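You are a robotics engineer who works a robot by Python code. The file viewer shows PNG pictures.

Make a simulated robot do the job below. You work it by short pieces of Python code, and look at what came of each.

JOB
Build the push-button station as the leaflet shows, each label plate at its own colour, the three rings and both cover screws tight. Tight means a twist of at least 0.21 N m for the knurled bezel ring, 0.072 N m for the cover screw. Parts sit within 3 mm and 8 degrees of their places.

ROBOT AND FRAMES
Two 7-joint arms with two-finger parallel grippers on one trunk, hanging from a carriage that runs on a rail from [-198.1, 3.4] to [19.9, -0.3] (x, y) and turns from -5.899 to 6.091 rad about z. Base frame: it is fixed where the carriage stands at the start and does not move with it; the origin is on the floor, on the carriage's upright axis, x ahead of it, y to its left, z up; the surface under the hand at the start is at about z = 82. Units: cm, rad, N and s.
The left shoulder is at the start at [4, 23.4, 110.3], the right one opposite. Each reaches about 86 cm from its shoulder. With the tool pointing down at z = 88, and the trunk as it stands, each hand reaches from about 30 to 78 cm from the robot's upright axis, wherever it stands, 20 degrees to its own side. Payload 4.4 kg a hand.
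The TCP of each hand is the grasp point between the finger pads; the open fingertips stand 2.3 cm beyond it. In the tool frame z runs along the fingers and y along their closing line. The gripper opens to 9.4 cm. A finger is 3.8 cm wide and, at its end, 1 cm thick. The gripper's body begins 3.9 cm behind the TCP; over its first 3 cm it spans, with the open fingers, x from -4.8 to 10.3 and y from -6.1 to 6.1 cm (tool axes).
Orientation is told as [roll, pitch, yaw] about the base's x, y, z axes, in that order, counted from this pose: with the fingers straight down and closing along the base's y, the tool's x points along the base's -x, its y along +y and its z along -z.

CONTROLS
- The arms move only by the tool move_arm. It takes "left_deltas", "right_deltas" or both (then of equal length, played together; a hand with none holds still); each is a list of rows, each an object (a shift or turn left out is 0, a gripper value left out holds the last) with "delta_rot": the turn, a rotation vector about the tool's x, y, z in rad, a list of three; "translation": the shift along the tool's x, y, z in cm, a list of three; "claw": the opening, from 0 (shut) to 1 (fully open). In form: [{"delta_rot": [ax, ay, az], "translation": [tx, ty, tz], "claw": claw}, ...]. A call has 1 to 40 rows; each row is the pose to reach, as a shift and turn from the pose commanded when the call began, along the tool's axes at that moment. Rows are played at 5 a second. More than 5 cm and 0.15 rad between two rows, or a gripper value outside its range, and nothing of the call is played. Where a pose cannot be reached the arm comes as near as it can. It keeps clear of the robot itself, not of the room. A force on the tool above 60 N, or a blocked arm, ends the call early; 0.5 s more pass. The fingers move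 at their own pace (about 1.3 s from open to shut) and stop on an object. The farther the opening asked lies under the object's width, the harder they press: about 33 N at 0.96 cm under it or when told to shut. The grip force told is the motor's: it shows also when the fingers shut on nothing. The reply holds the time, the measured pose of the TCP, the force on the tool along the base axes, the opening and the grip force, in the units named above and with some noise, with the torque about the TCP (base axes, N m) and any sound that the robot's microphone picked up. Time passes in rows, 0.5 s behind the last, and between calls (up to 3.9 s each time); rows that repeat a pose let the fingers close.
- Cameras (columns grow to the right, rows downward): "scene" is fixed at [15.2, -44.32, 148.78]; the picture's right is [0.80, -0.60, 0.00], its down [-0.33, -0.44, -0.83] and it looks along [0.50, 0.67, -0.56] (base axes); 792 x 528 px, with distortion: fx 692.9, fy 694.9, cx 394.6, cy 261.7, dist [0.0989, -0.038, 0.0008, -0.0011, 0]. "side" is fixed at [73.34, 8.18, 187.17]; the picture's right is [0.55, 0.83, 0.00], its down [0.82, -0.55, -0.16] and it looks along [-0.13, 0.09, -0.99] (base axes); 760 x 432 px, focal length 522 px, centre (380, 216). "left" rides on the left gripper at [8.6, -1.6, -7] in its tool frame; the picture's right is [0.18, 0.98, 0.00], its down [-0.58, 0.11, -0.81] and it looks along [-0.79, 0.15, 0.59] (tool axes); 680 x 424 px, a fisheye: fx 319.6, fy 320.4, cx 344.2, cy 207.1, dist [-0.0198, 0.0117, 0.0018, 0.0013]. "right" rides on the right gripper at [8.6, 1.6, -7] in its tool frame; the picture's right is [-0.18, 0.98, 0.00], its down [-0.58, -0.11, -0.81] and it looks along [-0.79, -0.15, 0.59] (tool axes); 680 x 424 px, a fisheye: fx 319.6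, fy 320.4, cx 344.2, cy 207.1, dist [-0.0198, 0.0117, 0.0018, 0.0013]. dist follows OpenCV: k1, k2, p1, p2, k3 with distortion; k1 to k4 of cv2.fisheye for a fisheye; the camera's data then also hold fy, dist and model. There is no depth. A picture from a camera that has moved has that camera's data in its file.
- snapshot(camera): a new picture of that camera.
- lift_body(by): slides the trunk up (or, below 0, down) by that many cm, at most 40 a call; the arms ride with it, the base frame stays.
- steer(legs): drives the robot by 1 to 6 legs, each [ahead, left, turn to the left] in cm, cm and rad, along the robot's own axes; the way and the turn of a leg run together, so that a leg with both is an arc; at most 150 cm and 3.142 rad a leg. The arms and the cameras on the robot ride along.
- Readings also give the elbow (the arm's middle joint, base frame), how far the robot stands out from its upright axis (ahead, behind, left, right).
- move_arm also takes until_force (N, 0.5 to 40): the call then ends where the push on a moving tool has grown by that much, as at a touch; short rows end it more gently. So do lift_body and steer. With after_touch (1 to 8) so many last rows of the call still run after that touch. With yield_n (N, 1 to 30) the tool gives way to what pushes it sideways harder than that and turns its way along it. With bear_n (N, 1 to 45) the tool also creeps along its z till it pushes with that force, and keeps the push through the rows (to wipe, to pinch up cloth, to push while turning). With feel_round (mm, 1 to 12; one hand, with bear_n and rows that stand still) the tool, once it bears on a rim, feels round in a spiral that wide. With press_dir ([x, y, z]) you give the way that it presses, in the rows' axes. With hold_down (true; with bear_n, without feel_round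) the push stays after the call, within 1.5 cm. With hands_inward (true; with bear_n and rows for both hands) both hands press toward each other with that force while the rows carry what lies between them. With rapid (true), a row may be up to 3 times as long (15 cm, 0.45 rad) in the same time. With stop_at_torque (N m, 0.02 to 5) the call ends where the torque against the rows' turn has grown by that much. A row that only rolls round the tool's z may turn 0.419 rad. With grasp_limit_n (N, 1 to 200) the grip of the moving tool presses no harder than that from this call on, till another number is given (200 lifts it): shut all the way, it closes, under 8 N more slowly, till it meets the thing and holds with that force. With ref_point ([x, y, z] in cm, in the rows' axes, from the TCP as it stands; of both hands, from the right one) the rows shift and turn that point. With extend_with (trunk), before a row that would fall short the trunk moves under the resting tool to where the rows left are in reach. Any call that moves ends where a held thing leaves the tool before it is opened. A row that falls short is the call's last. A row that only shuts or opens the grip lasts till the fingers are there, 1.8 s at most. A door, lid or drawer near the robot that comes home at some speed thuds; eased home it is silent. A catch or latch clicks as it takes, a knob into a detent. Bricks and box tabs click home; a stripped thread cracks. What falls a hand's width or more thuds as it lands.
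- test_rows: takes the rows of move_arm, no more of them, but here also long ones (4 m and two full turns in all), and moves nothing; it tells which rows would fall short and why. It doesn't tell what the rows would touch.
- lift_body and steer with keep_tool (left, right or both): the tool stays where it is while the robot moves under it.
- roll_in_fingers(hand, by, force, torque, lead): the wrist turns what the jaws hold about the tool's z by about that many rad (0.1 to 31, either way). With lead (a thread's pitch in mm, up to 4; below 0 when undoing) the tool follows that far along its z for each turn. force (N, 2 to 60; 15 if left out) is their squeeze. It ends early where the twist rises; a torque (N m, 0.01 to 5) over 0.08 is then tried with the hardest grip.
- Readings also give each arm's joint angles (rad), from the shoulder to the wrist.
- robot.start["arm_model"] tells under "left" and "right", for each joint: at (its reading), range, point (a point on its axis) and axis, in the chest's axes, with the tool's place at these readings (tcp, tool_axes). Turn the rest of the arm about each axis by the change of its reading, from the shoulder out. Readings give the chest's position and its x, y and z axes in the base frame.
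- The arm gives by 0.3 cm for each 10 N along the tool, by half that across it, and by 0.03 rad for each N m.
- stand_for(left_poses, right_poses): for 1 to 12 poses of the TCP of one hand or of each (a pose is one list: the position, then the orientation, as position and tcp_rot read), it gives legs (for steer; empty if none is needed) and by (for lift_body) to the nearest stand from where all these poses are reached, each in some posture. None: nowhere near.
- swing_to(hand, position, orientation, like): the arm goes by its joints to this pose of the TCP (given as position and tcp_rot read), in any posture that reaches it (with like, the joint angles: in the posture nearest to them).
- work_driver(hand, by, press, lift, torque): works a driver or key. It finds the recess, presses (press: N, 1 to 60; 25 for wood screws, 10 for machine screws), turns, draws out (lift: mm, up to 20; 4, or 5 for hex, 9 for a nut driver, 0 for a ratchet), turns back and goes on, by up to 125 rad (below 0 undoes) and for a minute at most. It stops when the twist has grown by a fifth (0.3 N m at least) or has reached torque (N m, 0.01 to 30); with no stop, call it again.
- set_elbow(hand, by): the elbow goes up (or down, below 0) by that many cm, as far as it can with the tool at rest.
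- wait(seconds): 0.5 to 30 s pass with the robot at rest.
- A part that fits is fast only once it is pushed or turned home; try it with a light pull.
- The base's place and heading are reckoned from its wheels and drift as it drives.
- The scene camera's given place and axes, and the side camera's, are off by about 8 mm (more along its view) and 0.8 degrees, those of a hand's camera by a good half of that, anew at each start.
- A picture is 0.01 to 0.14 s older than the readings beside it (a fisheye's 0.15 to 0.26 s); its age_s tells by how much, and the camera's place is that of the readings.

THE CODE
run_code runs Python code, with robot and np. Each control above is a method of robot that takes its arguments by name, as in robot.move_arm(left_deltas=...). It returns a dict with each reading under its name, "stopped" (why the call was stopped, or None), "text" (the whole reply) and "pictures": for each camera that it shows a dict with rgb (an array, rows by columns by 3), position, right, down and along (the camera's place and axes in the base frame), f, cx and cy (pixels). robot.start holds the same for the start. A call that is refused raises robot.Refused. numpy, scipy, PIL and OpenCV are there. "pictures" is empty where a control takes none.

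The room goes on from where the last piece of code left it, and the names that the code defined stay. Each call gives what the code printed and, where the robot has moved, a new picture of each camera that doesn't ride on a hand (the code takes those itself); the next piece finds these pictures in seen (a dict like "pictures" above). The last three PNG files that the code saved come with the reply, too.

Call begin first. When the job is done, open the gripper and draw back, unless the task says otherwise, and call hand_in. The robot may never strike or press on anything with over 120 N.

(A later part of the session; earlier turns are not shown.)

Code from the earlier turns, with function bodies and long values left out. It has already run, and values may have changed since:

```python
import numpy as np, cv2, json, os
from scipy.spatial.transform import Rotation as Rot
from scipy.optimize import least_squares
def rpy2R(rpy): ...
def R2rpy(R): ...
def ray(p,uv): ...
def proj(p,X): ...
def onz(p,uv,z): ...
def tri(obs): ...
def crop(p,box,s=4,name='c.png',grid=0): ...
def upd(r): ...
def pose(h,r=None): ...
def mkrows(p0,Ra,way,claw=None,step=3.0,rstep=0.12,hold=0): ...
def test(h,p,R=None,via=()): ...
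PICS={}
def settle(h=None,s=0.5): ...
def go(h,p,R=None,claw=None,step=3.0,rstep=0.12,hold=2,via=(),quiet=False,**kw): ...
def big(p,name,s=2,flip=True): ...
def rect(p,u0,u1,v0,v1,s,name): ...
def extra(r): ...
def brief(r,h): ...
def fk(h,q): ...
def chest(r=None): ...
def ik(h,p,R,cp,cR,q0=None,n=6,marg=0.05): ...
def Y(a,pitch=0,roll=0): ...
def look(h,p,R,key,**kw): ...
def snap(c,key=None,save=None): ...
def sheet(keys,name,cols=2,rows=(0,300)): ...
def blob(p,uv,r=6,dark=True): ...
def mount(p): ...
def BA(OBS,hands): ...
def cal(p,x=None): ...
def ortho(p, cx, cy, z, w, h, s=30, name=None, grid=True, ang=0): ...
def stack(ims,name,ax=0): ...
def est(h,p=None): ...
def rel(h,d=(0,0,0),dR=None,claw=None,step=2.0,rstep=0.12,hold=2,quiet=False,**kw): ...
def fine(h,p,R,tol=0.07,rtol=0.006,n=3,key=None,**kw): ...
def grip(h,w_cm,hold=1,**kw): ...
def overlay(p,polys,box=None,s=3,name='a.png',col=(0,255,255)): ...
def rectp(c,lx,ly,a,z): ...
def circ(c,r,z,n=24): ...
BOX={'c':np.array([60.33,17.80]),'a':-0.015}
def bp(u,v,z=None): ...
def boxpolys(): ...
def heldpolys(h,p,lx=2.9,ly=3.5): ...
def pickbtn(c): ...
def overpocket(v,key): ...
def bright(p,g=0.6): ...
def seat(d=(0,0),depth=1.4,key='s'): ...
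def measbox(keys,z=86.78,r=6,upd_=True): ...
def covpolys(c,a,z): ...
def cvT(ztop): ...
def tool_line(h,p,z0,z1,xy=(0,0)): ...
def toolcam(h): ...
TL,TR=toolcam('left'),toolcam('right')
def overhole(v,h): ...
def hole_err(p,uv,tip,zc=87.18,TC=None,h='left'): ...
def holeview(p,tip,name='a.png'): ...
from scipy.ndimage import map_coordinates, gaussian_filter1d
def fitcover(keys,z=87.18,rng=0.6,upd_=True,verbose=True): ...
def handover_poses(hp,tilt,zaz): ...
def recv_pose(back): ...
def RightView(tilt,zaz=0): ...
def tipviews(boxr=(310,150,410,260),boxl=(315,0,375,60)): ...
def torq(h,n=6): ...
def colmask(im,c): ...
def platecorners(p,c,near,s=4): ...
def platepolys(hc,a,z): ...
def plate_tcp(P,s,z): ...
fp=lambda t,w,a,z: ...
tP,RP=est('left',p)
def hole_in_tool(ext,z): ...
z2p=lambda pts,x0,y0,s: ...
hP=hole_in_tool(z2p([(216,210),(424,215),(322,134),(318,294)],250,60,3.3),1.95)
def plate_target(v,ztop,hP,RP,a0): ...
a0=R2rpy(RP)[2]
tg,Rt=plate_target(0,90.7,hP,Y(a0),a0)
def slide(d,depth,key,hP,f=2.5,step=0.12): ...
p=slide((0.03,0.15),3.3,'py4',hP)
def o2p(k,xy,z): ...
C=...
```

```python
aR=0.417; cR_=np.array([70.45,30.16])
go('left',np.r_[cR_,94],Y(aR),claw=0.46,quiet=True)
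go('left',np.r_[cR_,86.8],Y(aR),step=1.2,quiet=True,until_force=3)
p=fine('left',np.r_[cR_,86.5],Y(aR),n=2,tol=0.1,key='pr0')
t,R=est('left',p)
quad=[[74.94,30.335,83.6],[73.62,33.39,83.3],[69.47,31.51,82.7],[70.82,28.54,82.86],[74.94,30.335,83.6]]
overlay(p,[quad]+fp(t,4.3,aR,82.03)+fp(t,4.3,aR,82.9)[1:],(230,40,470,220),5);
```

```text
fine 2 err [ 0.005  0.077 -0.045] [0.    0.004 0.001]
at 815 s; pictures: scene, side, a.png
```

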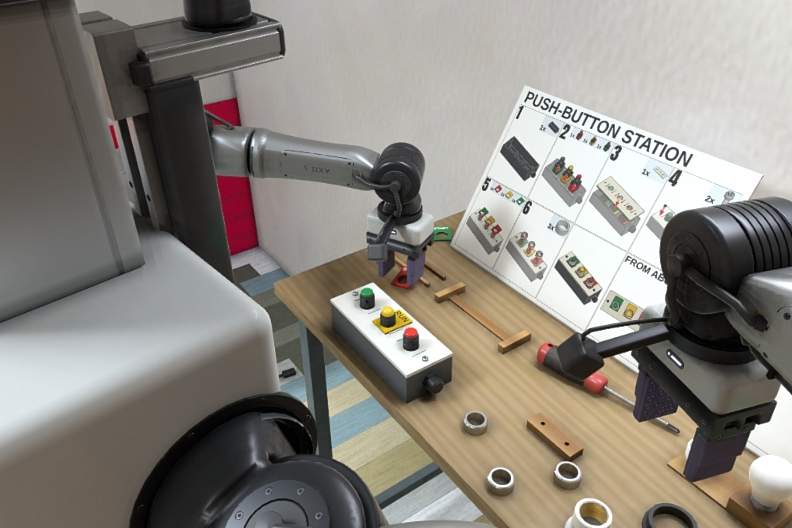

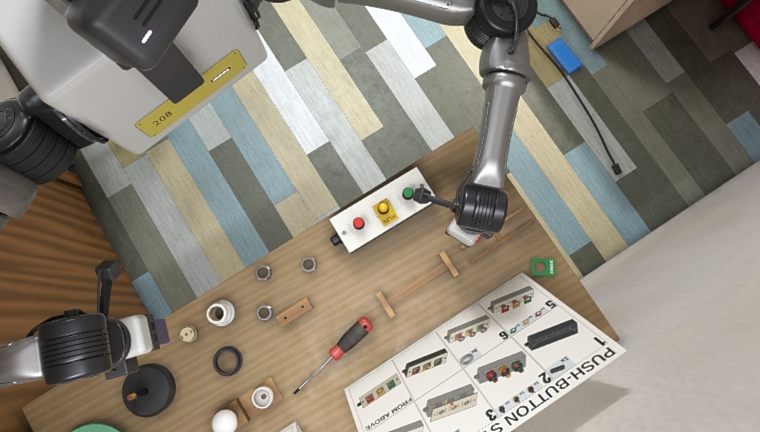

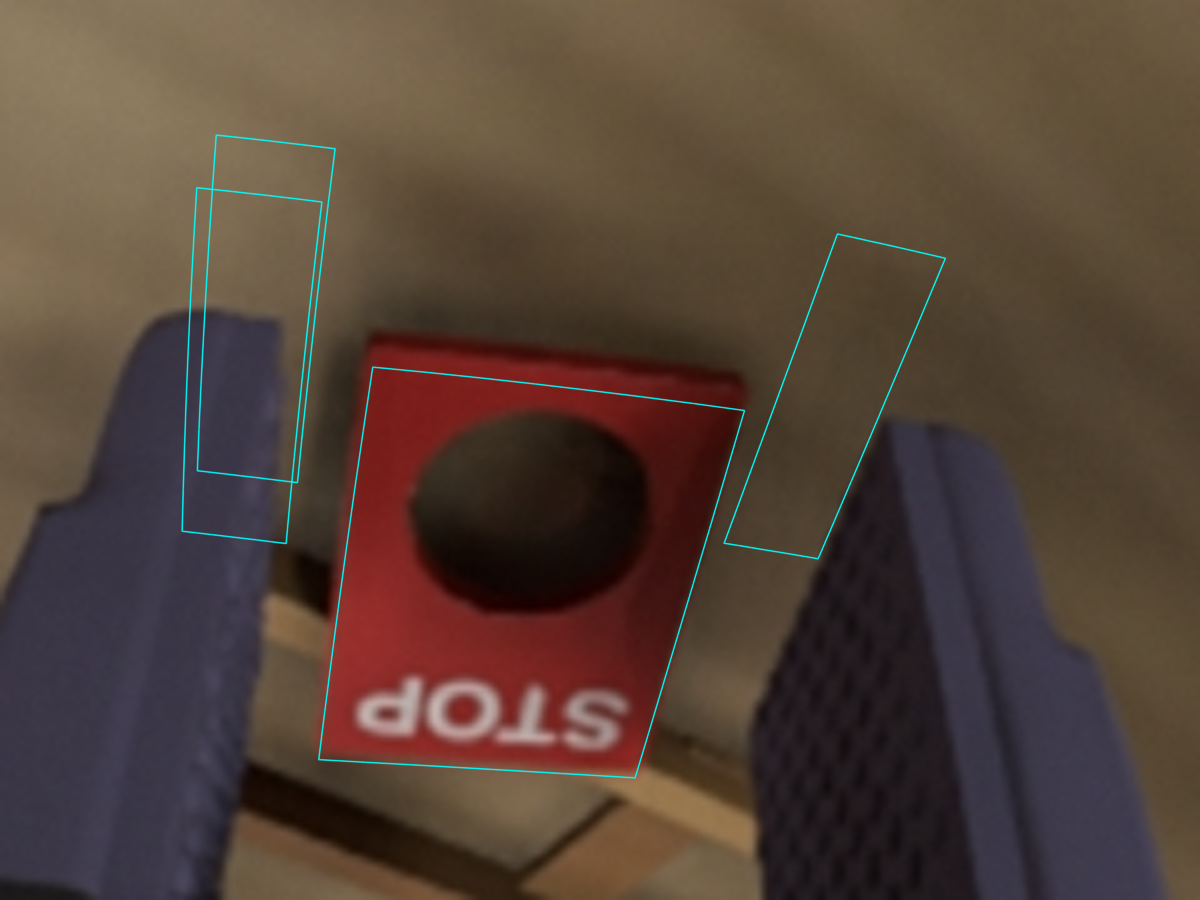

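```python
r=rel('left',(0,0,-2.5),step=0.12,until_force=2.5,hold=0)
print(est('left')[0])
grip('left',0,grasp_limit_n=10,hold=2)
p=snap('left','pr1'); tP,RP=est('left',p); print(tP)
a=overlay(p,[],(250,60,450,240),3.3,None)
rel('left',(0,0,2.5),step=0.5)
p=snap('left','pr2'); b=overlay(p,[],(250,60,450,240),3.3,None); stack([a,b],'a.png',1)
```

```text
t=819.8 left p=[70.37, 30.15, 84.34] rot=[-0.001, -0.004, 0.413] F=[0.2, 0.2, 0.1] T=[-0.01, 0.0, -0.01] w=4.32 g=0.1
   >> left joints allow a turn about the tool's z of: [1.047, -5.061] | stopped in row 20 (left hand): the force on the tool changed by as much as was asked; the commanded pose now lies on the row's line, as far along as the tool got
[70.344 30.163 84.33 ]
t=821.4 left p=[70.37, 30.16, 84.34] rot=[-0.002, -0.005, 0.415] F=[-0.1, 0.0, 0.9] T=[-0.02, 0.02, 0.01] w=3.4 g=8.5 mF=[0.01, -0.18, 0.05]
   >> left joints allow a turn about the tool's z of: [1.047, -5.061]
[70.343 30.171 84.332]
t=822.9 left p=[70.46, 30.15, 86.79] rot=[-0.002, -0.002, 0.415] F=[0.2, -0.4, 0.1] T=[-0.02, -0.01, 0.0] w=3.4 g=8.4 mF=[0.0, 0.05, -0.16]
   >> left joints allow a turn about the tool's z of: [1.047, -5.061]
at 823 s; pictures: scene, side, a.png
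```

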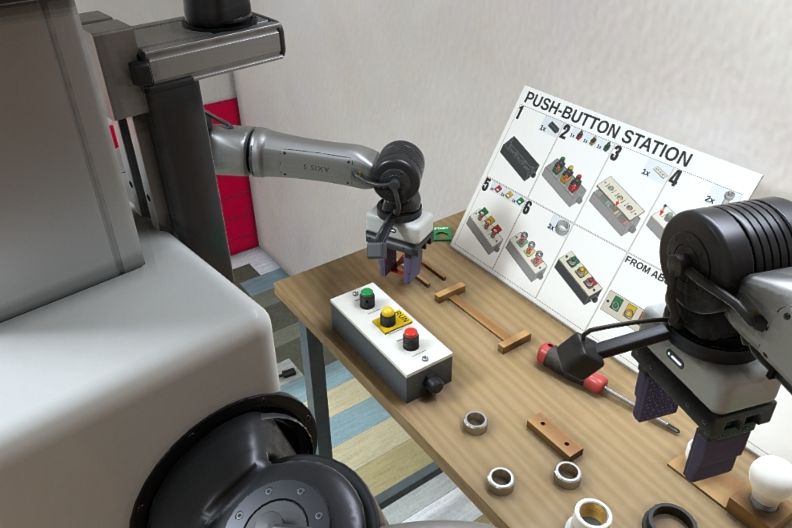

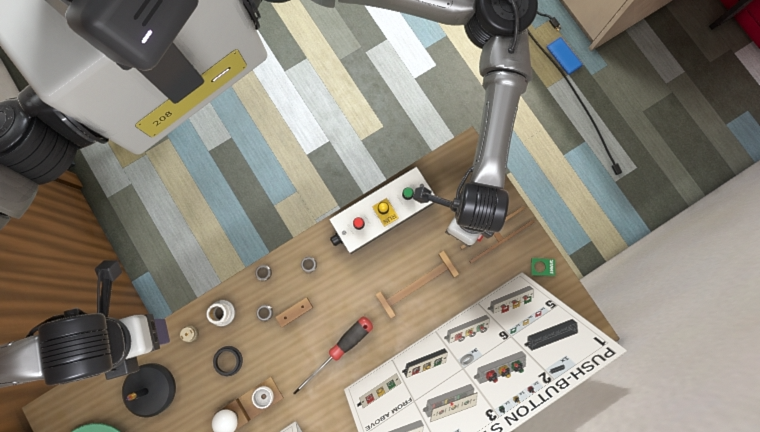

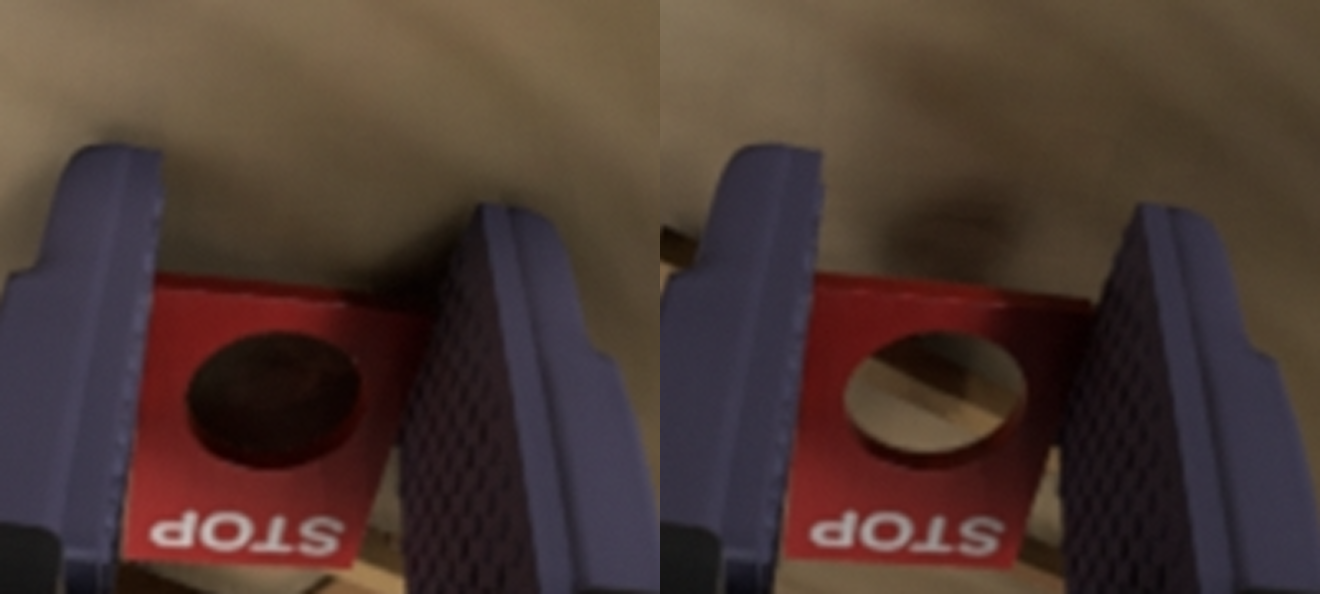

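```python
go('left',[66.5,36.5,87.2],Y(0),step=1.5,via=[([69.5,33.5,87.5],Y(0.3))],quiet=True)
go('left',[66.5,36.5,85.0],Y(0),step=0.6,until_force=2.5,quiet=True)
r=rel('left',(0,0,-1.0),step=0.1,until_force=2.0,hold=0)
grip('left',4.3)
rel('left',(0,0,1.6),step=0.5,quiet=True)
rel('left',(1.9,0,0),step=0.8,quiet=True,hold=3)
p=snap('left','pr3'); print(est('left',p)[0])
ortho(p,68.5,36.5,82.38,8,8,90,'a.png');
```

```text
t=828.5 left p=[66.67, 36.4, 84.33] rot=[-0.004, 0.002, -0.008] F=[-0.1, 0.3, -0.2] T=[0.01, 0.02, 0.03] w=3.4 g=8.6
   >> left joints allow a turn about the tool's z of: [0.524, -5.411] | stopped in row 9 (left hand): the force on the tool changed by as much as was asked; the commanded pose now lies on the row's line, as far along as the tool got
t=829.4 left p=[66.68, 36.58, 84.29] rot=[-0.004, 0.002, -0.008] F=[0.2, 0.3, 0.5] T=[0.01, 0.03, 0.0] w=4.26 g=0.1 mF=[0.25, 0.06, -0.11]
   >> left joints allow a turn about the tool's z of: [0.524, -5.411]
[68.429 36.554 85.988]
at 832 s; pictures: scene, side, a.png
```

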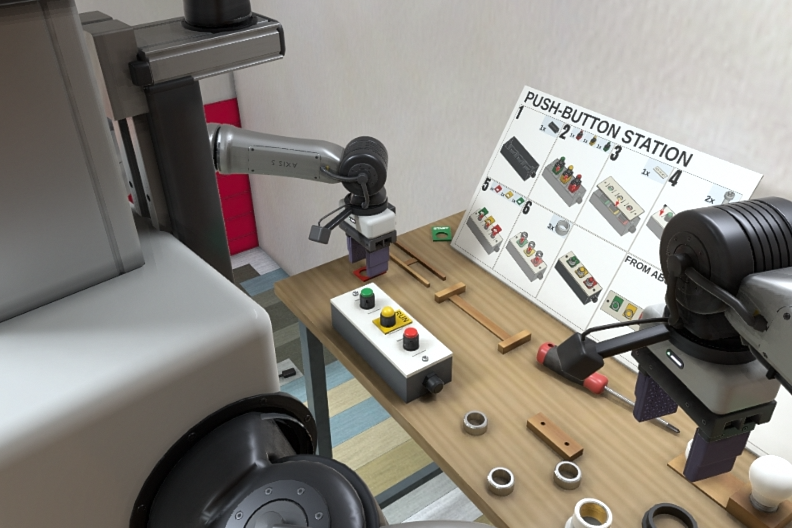

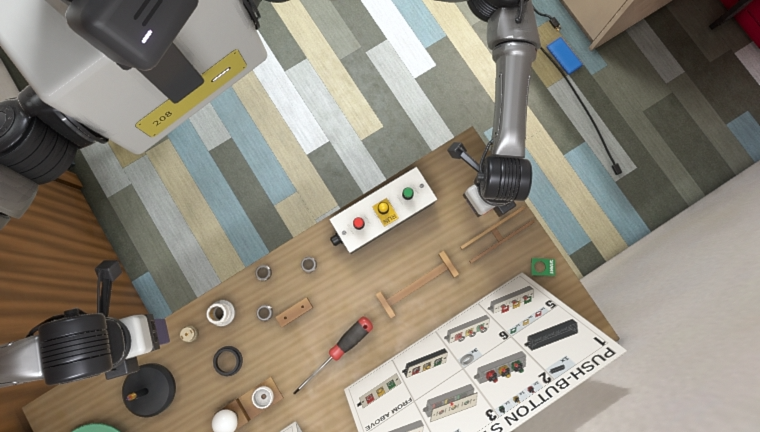

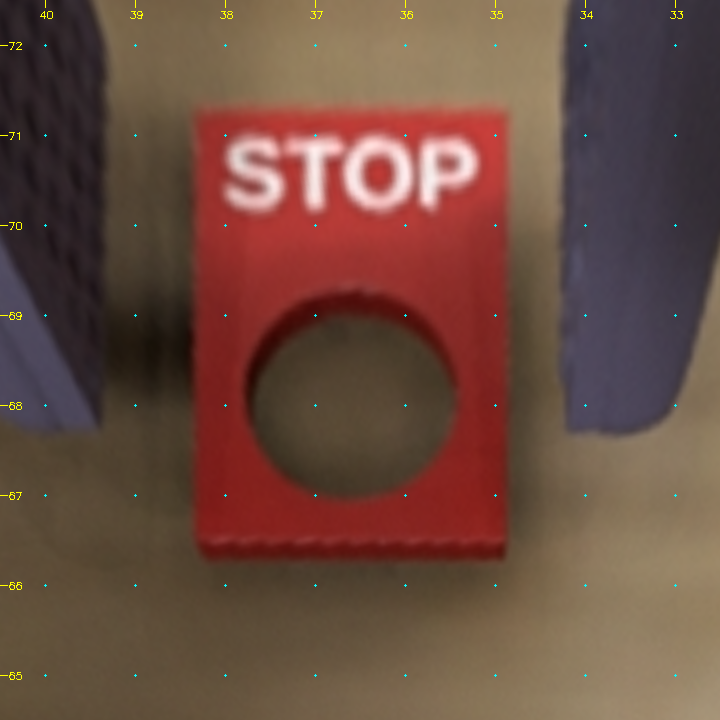

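```python
p0,Ra=pose('left'); t,R=est('left',p)
d=np.array([69.55,36.58,85.2])-t
go('left',p0+d,Ra,step=0.6,quiet=True)
r=rel('left',(0,0,-1.3),step=0.1,until_force=2.5,hold=0)
grip('left',0,grasp_limit_n=12,hold=2)
p=snap('left','pr4'); tP,RP=est('left',p); print(tP)
rel('left',(0,0,2.5),step=0.5,quiet=True)
p=snap('left','pr5'); overlay(bright(p,0.7),[],(280,70,420,190),6,'a.png');
```

```text
t=835.6 left p=[69.62, 36.5, 84.31] rot=[-0.004, 0.002, -0.008] F=[0.1, -0.4, 0.3] T=[0.0, 0.01, -0.01] w=4.26 g=0.1
   >> left joints allow a turn about the tool's z of: [0.349, -5.585] | stopped in row 10 (left hand): the force on the tool changed by as much as was asked; the commanded pose now lies on the row's line, as far along as the tool got
t=837.1 left p=[69.62, 36.51, 84.31] rot=[-0.004, 0.002, -0.008] F=[1.2, 0.0, -0.2] T=[-0.03, 0.01, 0.03] w=3.37 g=9.9 mF=[0.14, 0.13, 0.07]
   >> left joints allow a turn about the tool's z of: [0.349, -5.585]
[69.506 36.568 84.305]
at 839 s; pictures: scene, side, a.png
```

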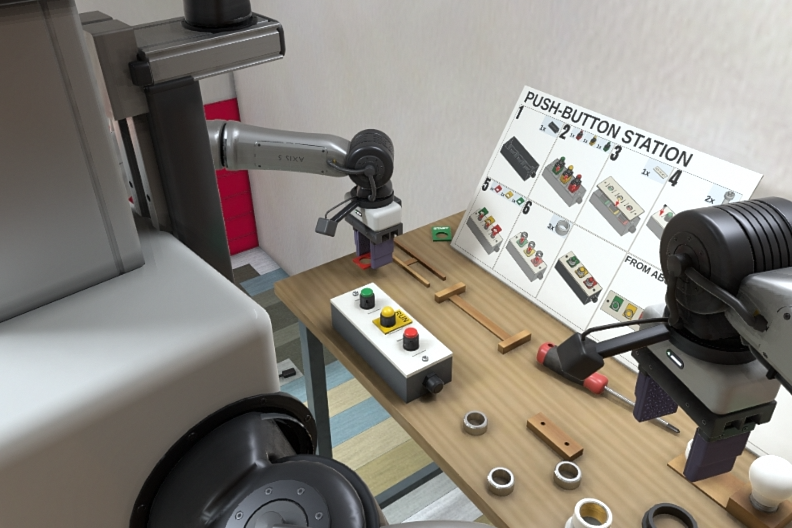

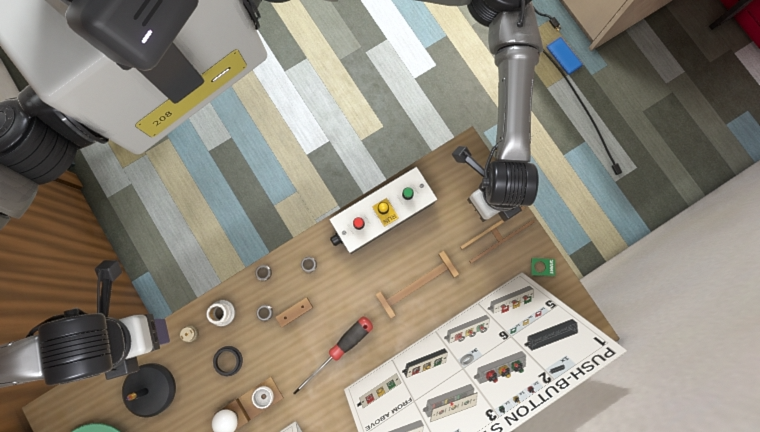

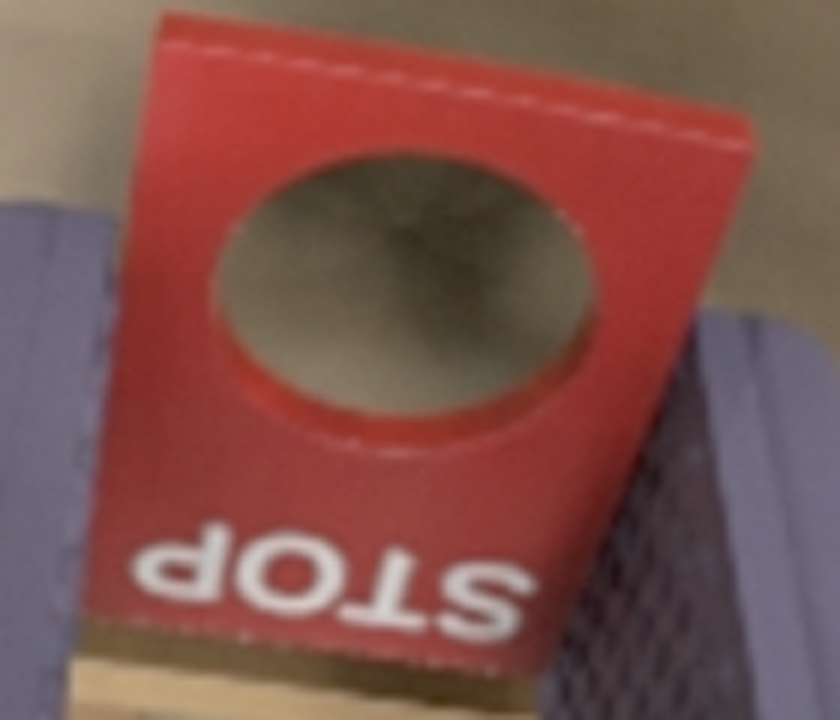

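```python
def fitbarrel(p,c0,z,r=1.14,span=75,rng=0.4,chan='max'):
    q=cal(p); g=p['rgb'].astype(float).max(2); c=np.array(c0[:2],float)
    for it in range(2):
        dv=q['position'][:2]-c; a0=np.arctan2(dv[1],dv[0]); pts=[]
        ts=np.arange(r-rng,r+rng,0.01)
        for a in a0+np.radians(np.linspace(-span,span,31)):
            n=np.array([np.cos(a),np.sin(a)]); uv=proj(q,np.c_[c+ts[:,None]*n,np.full(len(ts),z)])
            pr=map_coordinates(g,[uv[:,1],uv[:,0]],order=1); d=gaussian_filter1d(pr,3,order=1); d[:8]=0; d[-8:]=0; i=d.argmax()
            if pr[i+8]-pr[i-8]>20 and pr[i-8]<90: pts.append(c+ts[i]*n)
        pts=np.array(pts)
        s=least_squares(lambda x:np.r_[np.linalg.norm(pts-x[:2],axis=1)-x[2],2*(x[2]-r)],np.r_[c,r],loss='cauchy',f_scale=0.03); c=s.x[:2]
    print('barrel',s.x,len(pts),np.median(np.abs(s.fun)).round(3)); return c
def over_barrel(v,hP,Rt,ztop,key,zb=87.18,r=1.14):
    tg=bp(0,v,ztop)-Rt@hP
    go('left',tg+[0,0,2],Rt,step=2.5,quiet=True)
    go('left',tg,Rt,step=0.7,until_force=3,quiet=True)
    p=fine('left',tg,Rt,n=1,tol=0.12,key=key)
    c=fitbarrel(p,bp(0,v),zb,r); t,R=est('left',p); H=t+R@hP; d=c-H[:2]; print('part',H,'correction',d)
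    overlay(p,[circ(c,r,zb)],(270,30,430,190),5); return d,H
hP=hole_in_tool(z2p([(211,295),(601,305),(410,151),(400,456)],280,70,6),1.93)
Rt=Y(BOX['a'])
rel('left',(0,0,8),step=2,quiet=True,hold=0)
d,H=over_barrel(-5.6,hP,Rt,91.3,'pr6')
```

```text
hole [1.515 0.046 1.187]
fine 1 err [-0.039  0.032  0.017] [-0.003 -0.001 -0.002]
barrel [59.351 12.543  1.146] 31 0.002
part [59.232 12.442 91.284] correction [0.119 0.101]
at 845 s; pictures: scene, side, a.png
```

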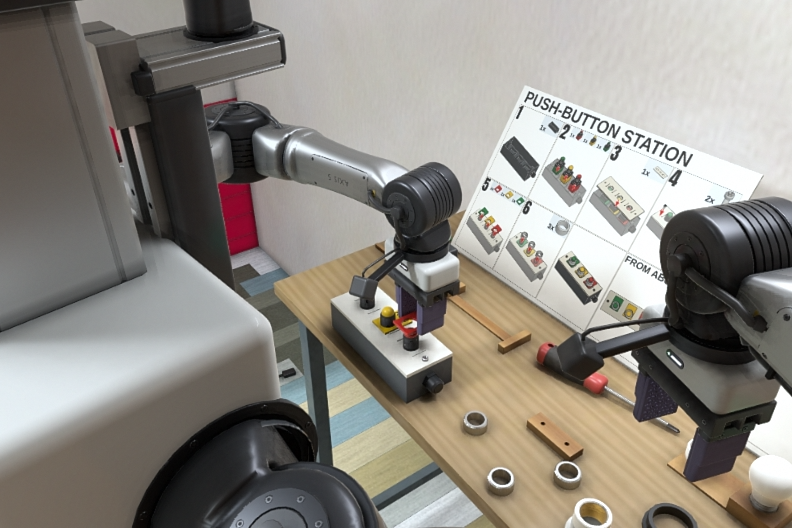

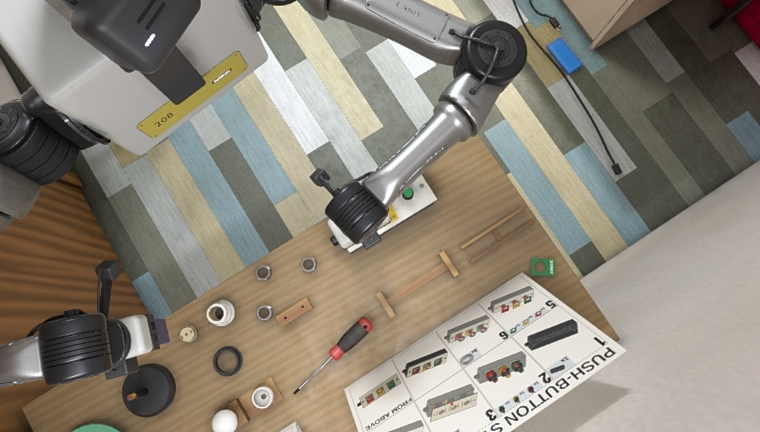

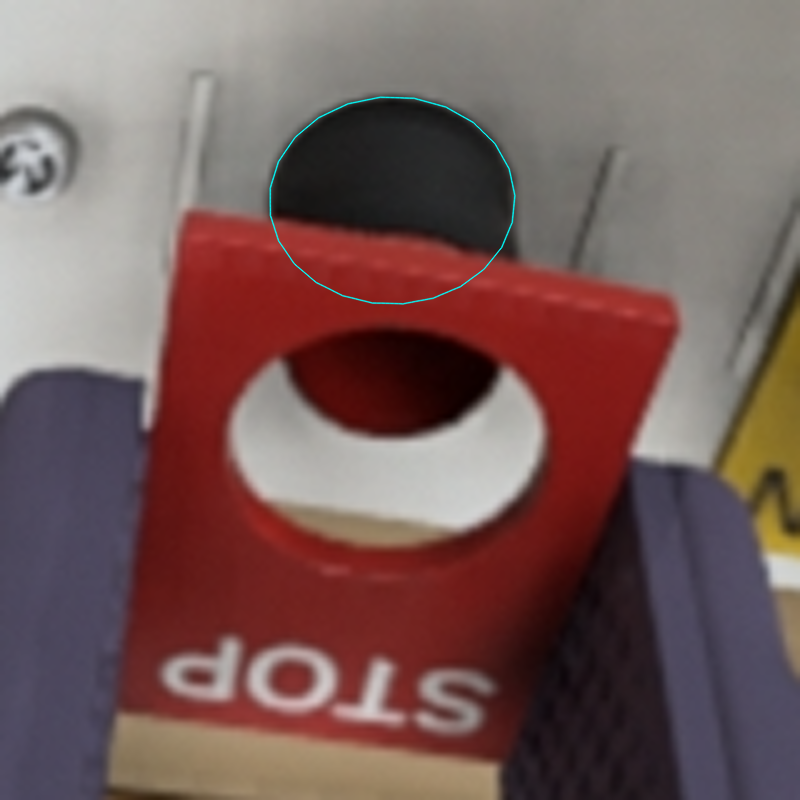

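```python
rel('left',(d[0],d[1],-1.0),step=0.3,hold=2,quiet=True,until_force=2.5)
p=slide((0.02,0),3.0,'pr7',hP)
```

```text
t=848.9 left p=[60.66, 12.43, 91.24] rot=[0.002, 0.0, -0.034] F=[-0.3, -0.6, -0.1] T=[0.04, -0.03, 0.0] w=3.37 g=8.9
   >> left joints allow a turn about the tool's z of: [1.222, -4.887] | stopped in row 11 (left hand): the force on the tool changed by as much as was asked; the commanded pose now lies on the row's line, as far along as the tool got
part top at [59.187 12.493 89.377]
at 849 s; pictures: scene, side, a.png
```

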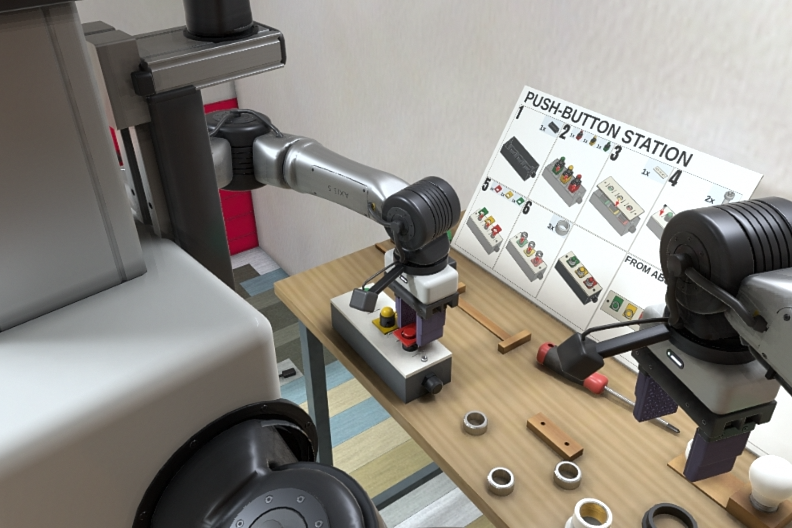

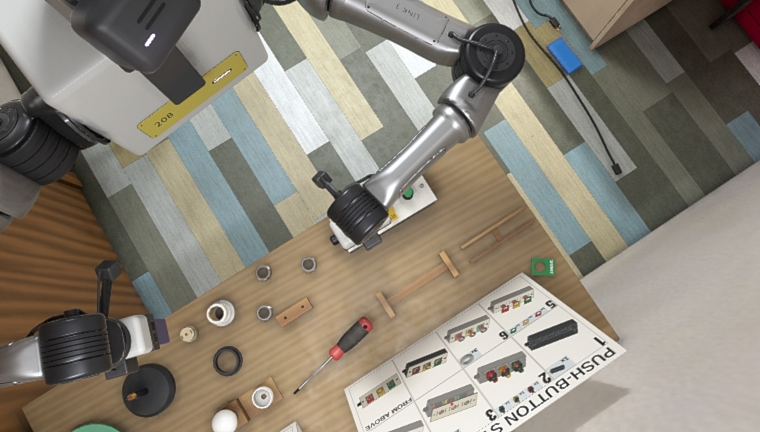

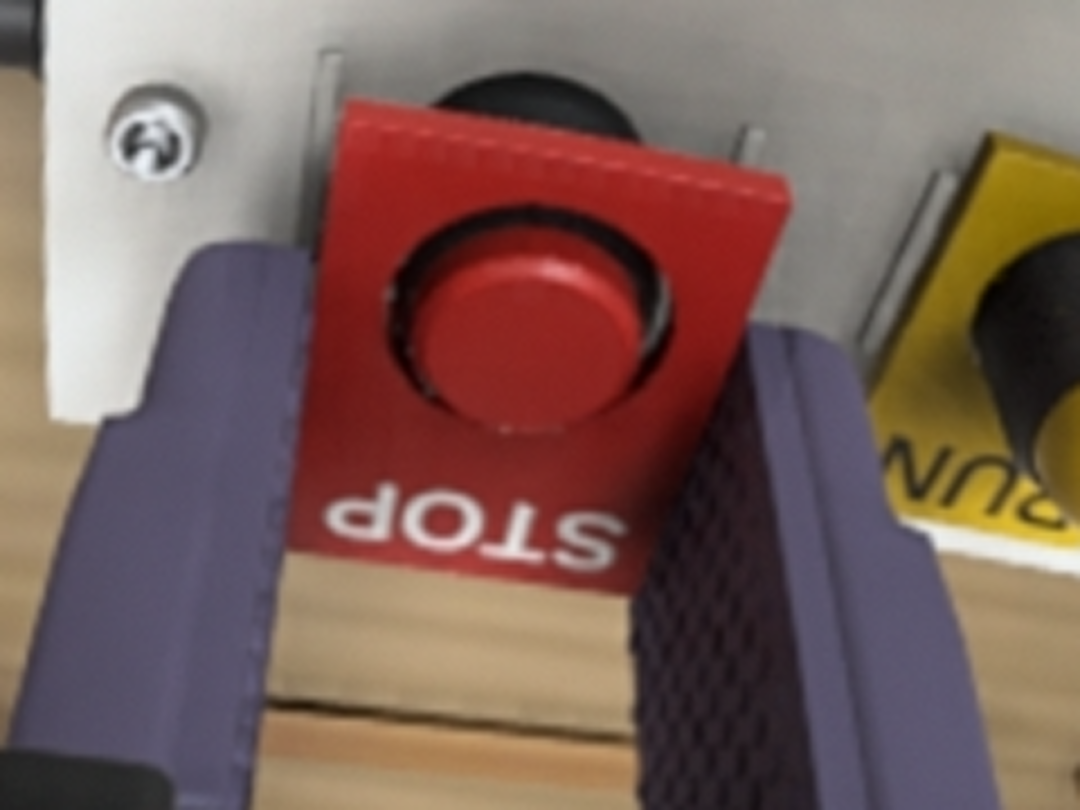

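```python
t,R=est('left',p); H=t+R@hP
cap=onz(cal(p),z2p([(524,350)],230,50,4.5),89.7)[0]; print(cap-H)
foot=onz(cal(p),z2p([(522,72),(440,106),(636,142)],230,50,4.5),87.18)
s=least_squares(lambda x:np.linalg.norm(foot[:,:2]-x,axis=1)-1.146,H[:2]).x; print(s-H[:2])
dd=(s-H[:2]+(cap-H)[:2])/2
rel('left',(dd[0],dd[1],0.1),hold=2,quiet=True)
p=slide((0,0),2.1,'pr7',hP,f=3)
```

```text
[ 0.006 -0.042  0.323]
[ 0.035 -0.037]
t=853.8 left p=[60.81, 12.32, 89.62] rot=[0.002, 0.0, -0.034] F=[-1.0, 0.0, -0.3] T=[0.0, 0.01, -0.02] w=3.37 g=10.0
   >> left joints allow a turn about the tool's z of: [1.222, -4.887] | stopped in row 19 (left hand): the force on the tool changed by as much as was asked; the commanded pose now lies on the row's line, as far along as the tool got
part top at [59.288 12.405 87.664]
at 854 s; pictures: scene, side, a.png
```

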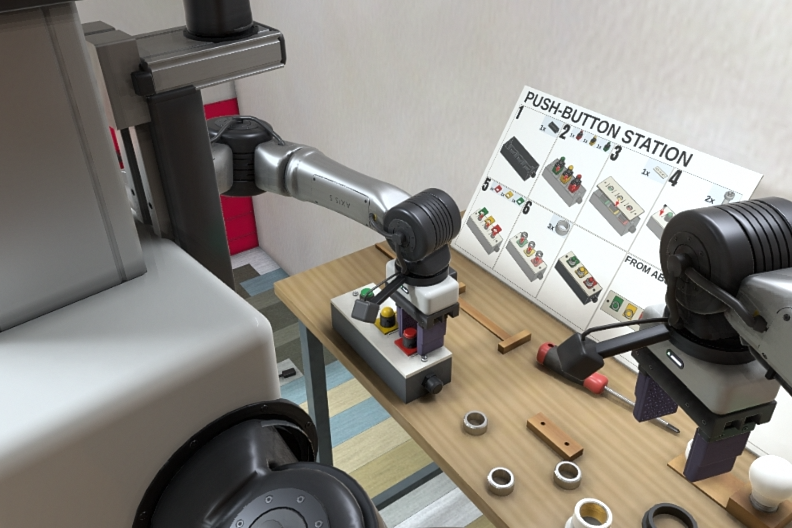

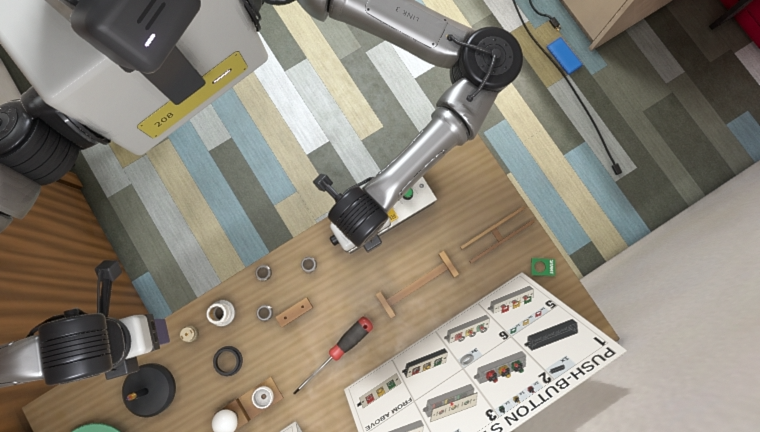

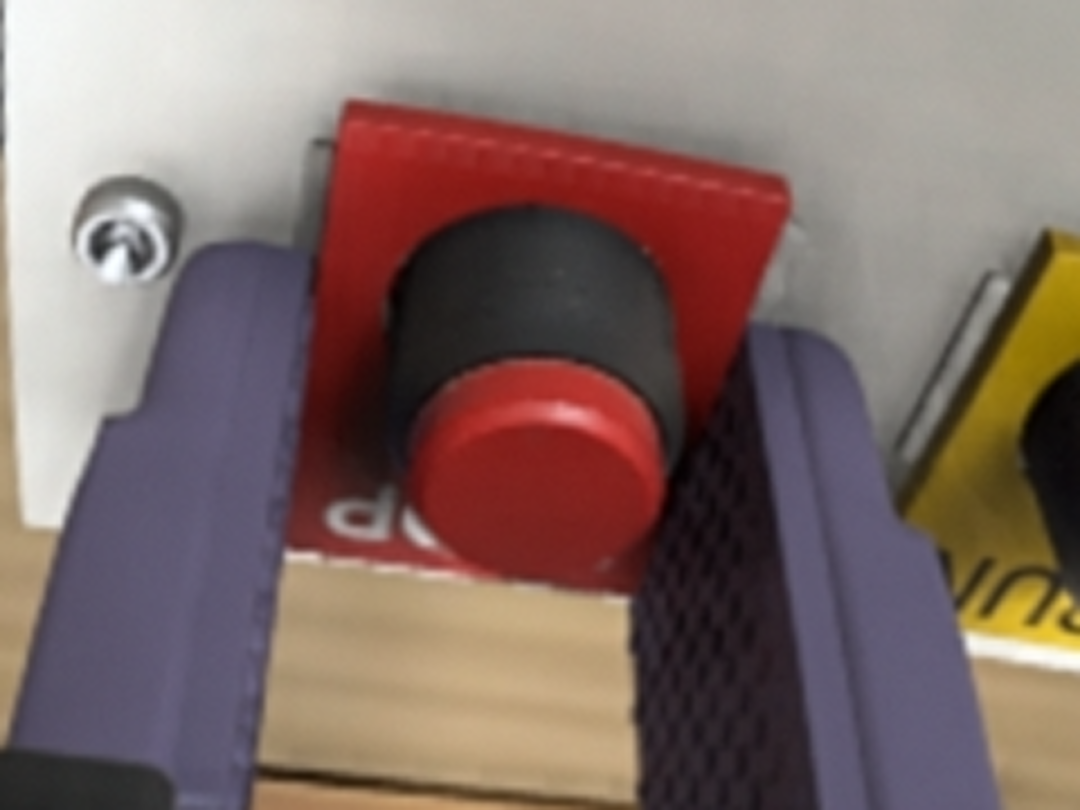

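```python
rel('left',(0,0,0.05),quiet=True,hold=1)
grip('left',3.85)
rel('left',(0,0,1.0),step=0.3,quiet=True,hold=0)
rel('left',(0,0,6),step=1.2,quiet=True,hold=0)
Rdg=Y(0,-0.5); eo=Rdg@np.array([1.9,0,2.3]); print(eo)
tgt=np.array([86.7,39.3,82.38])-eo
go('left',[78,38,95],Rdg,claw=0.03,quiet=True)
test('left',tgt,Rdg)
go('left',tgt+[-1.5,0,4],Rdg,step=1.5,until_force=3,quiet=True)
go('left',tgt+[0,0,1.2],Rdg,step=0.8,until_force=3)
p=snap('left','pg0'); t,R=est('left',p); e=t+R@np.array([1.9,0,2.3]); print(e)
PG_=dict(h=np.array([86.1,38.3]),a=0.936,z=82.38)
overlay(p,platepolys(PG_['h'],PG_['a'],PG_['z'])+[[[e[0],e[1]-1,82.38],[e[0],e[1]+1,82.38]]],(200,0,480,200),4);
```

```text
t=855.2 left p=[60.81, 12.33, 89.62] rot=[0.002, 0.0, -0.034] F=[-0.2, -0.3, 0.4] T=[0.02, -0.01, -0.01] w=3.86 g=0.1 mF=[-0.07, 0.21, 0.06]
   >> left joints allow a turn about the tool's z of: [1.222, -4.887]
[-0.565  0.    -2.929]
every row is in reach
t=867.1 left p=[87.2, 39.13, 86.66] rot=[0.001, -0.501, -0.002] F=[0.7, -0.3, 0.4] T=[0.02, 0.0, -0.01] w=0.21 g=0.2 mF=[0.1, 0.17, 0.56]
   >> left joints allow a turn about the tool's z of: [0.175, -6.283]
[86.647 39.187 83.676]
at 867 s; pictures: scene, side, a.png
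```

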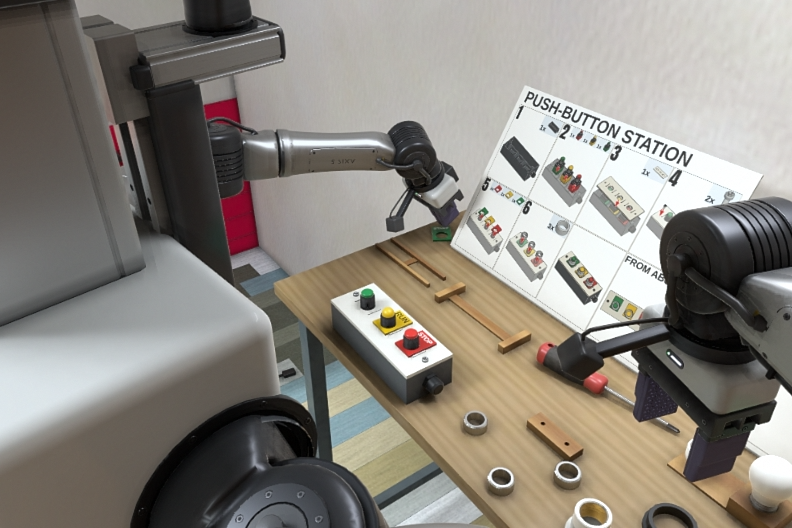

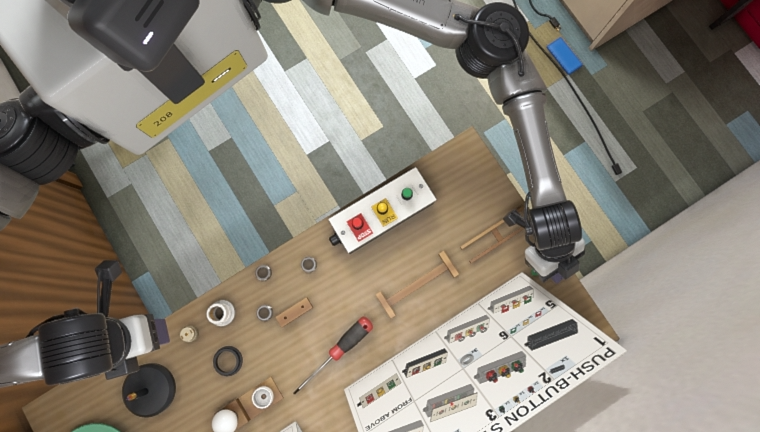

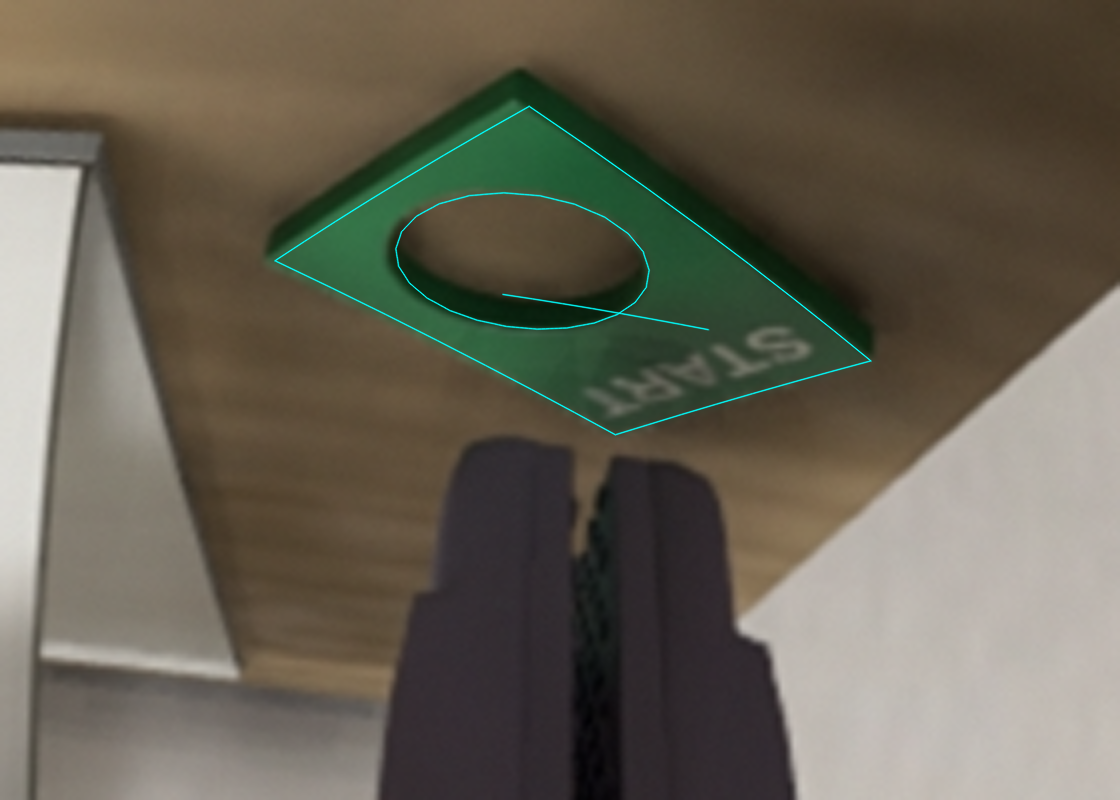

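```python
rel('left',(0.45,0.2,-0.6),step=0.4,quiet=True,until_force=2.5)
r=rel('left',(0,0,-1.3),step=0.1,until_force=2.5,hold=0)
t,R=pose('left')
r=rel('left',(-4.2,0,0),step=0.3,hold=1,bear_n=4,press_dir=[float(v) for v in R.T@np.array([0,0,-1.])])
rel('left',(0,0,3),step=0.5,quiet=True)
go('left',[82.8,38.9,90],Y(0.93),claw=0.46,step=1.5,rstep=0.1,hold=3,until_force=4)
p=snap('left','pg1')
ortho(p,82.5,38.8,82.38,9,9,80,'a.png');
```

```text
t=870.8 left p=[87.72, 39.32, 85.31] rot=[0.001, -0.501, -0.002] F=[-0.1, 0.3, 0.8] T=[0.02, 0.05, -0.01] w=0.21 g=0.1
   >> left joints allow a turn about the tool's z of: [0.175, -6.283] | stopped in row 11 (left hand): the force on the tool changed by as much as was asked; the commanded pose now lies on the row's line, as far along as the tool got
t=874.2 left p=[83.54, 39.2, 85.35] rot=[-0.001, -0.497, -0.004] F=[0.0, -0.7, 4.7] T=[0.01, 0.06, 0.01] w=0.21 g=0.1
   >> left joints allow a turn about the tool's z of: [0.349, -6.283]
t=878.9 left p=[82.69, 38.88, 89.83] rot=[0.002, -0.004, 0.931] F=[0.5, 0.1, 0.4] T=[-0.01, -0.01, 0.0] w=4.27 g=0.1 mF=[0.09, 0.11, -0.24]
   >> left joints allow a turn about the tool's z of: [1.047, -4.887]
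at 879 s; pictures: scene, side, a.png
```

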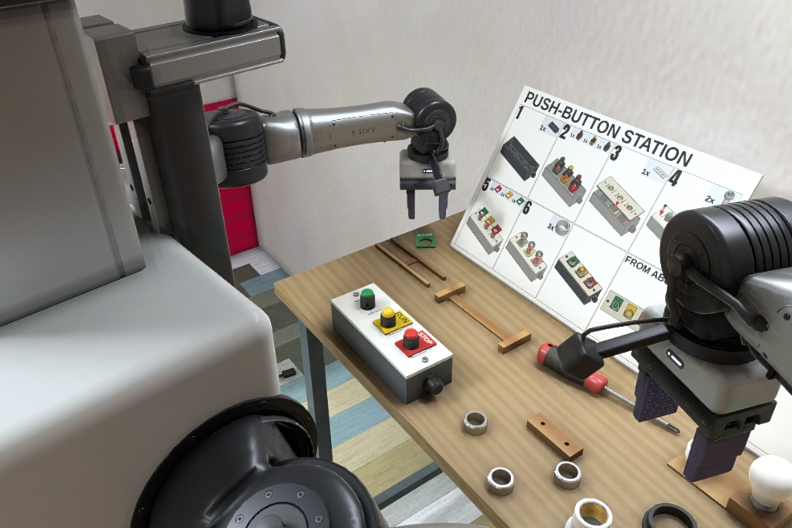

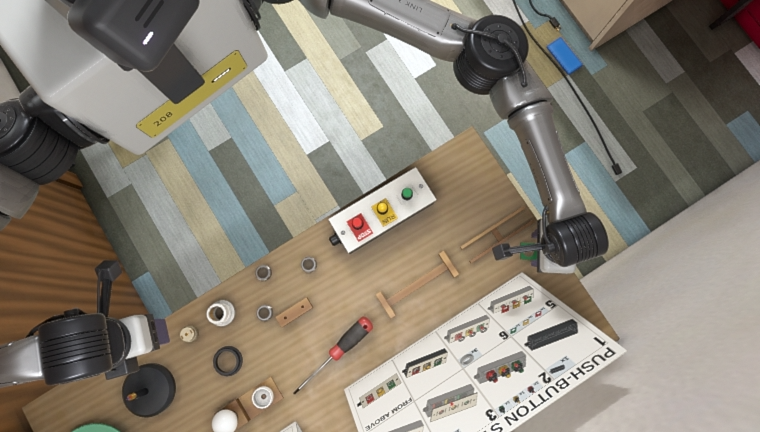

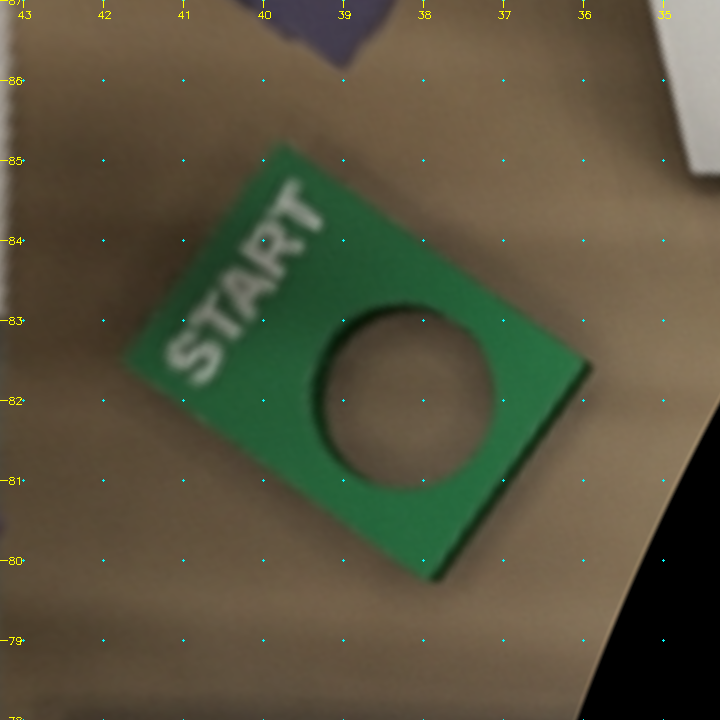

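```python
PG_=dict(h=np.array([82.05,38.25]),a=0.942,z=82.38)
go('left',plate_tcp(PG_,1.4,86.0),Y(PG_['a']),step=0.6,until_force=2.5)
p=fine('left',plate_tcp(PG_,1.4,85.6),Y(PG_['a']),n=2,tol=0.1,key='pg2',until_force=2.5)
t,R=est('left',p)
overlay(bright(p,0.7),platepolys(PG_['h'],PG_['a'],PG_['z'])+fp(t,4.3,PG_['a'],82.2),(230,40,470,220),4);
```

```text
t=881.0 left p=[83.02, 39.41, 86.11] rot=[0.003, 0.004, 0.937] F=[0.6, 0.3, -0.4] T=[-0.02, -0.01, 0.0] w=4.27 g=0.2 mF=[0.08, 0.44, 0.01]
   >> left joints allow a turn about the tool's z of: [1.047, -5.061]
fine 2 err [-0.026  0.092 -0.127] [ 0.003 -0.003 -0.004]
at 883 s; pictures: scene, side, a.png
```

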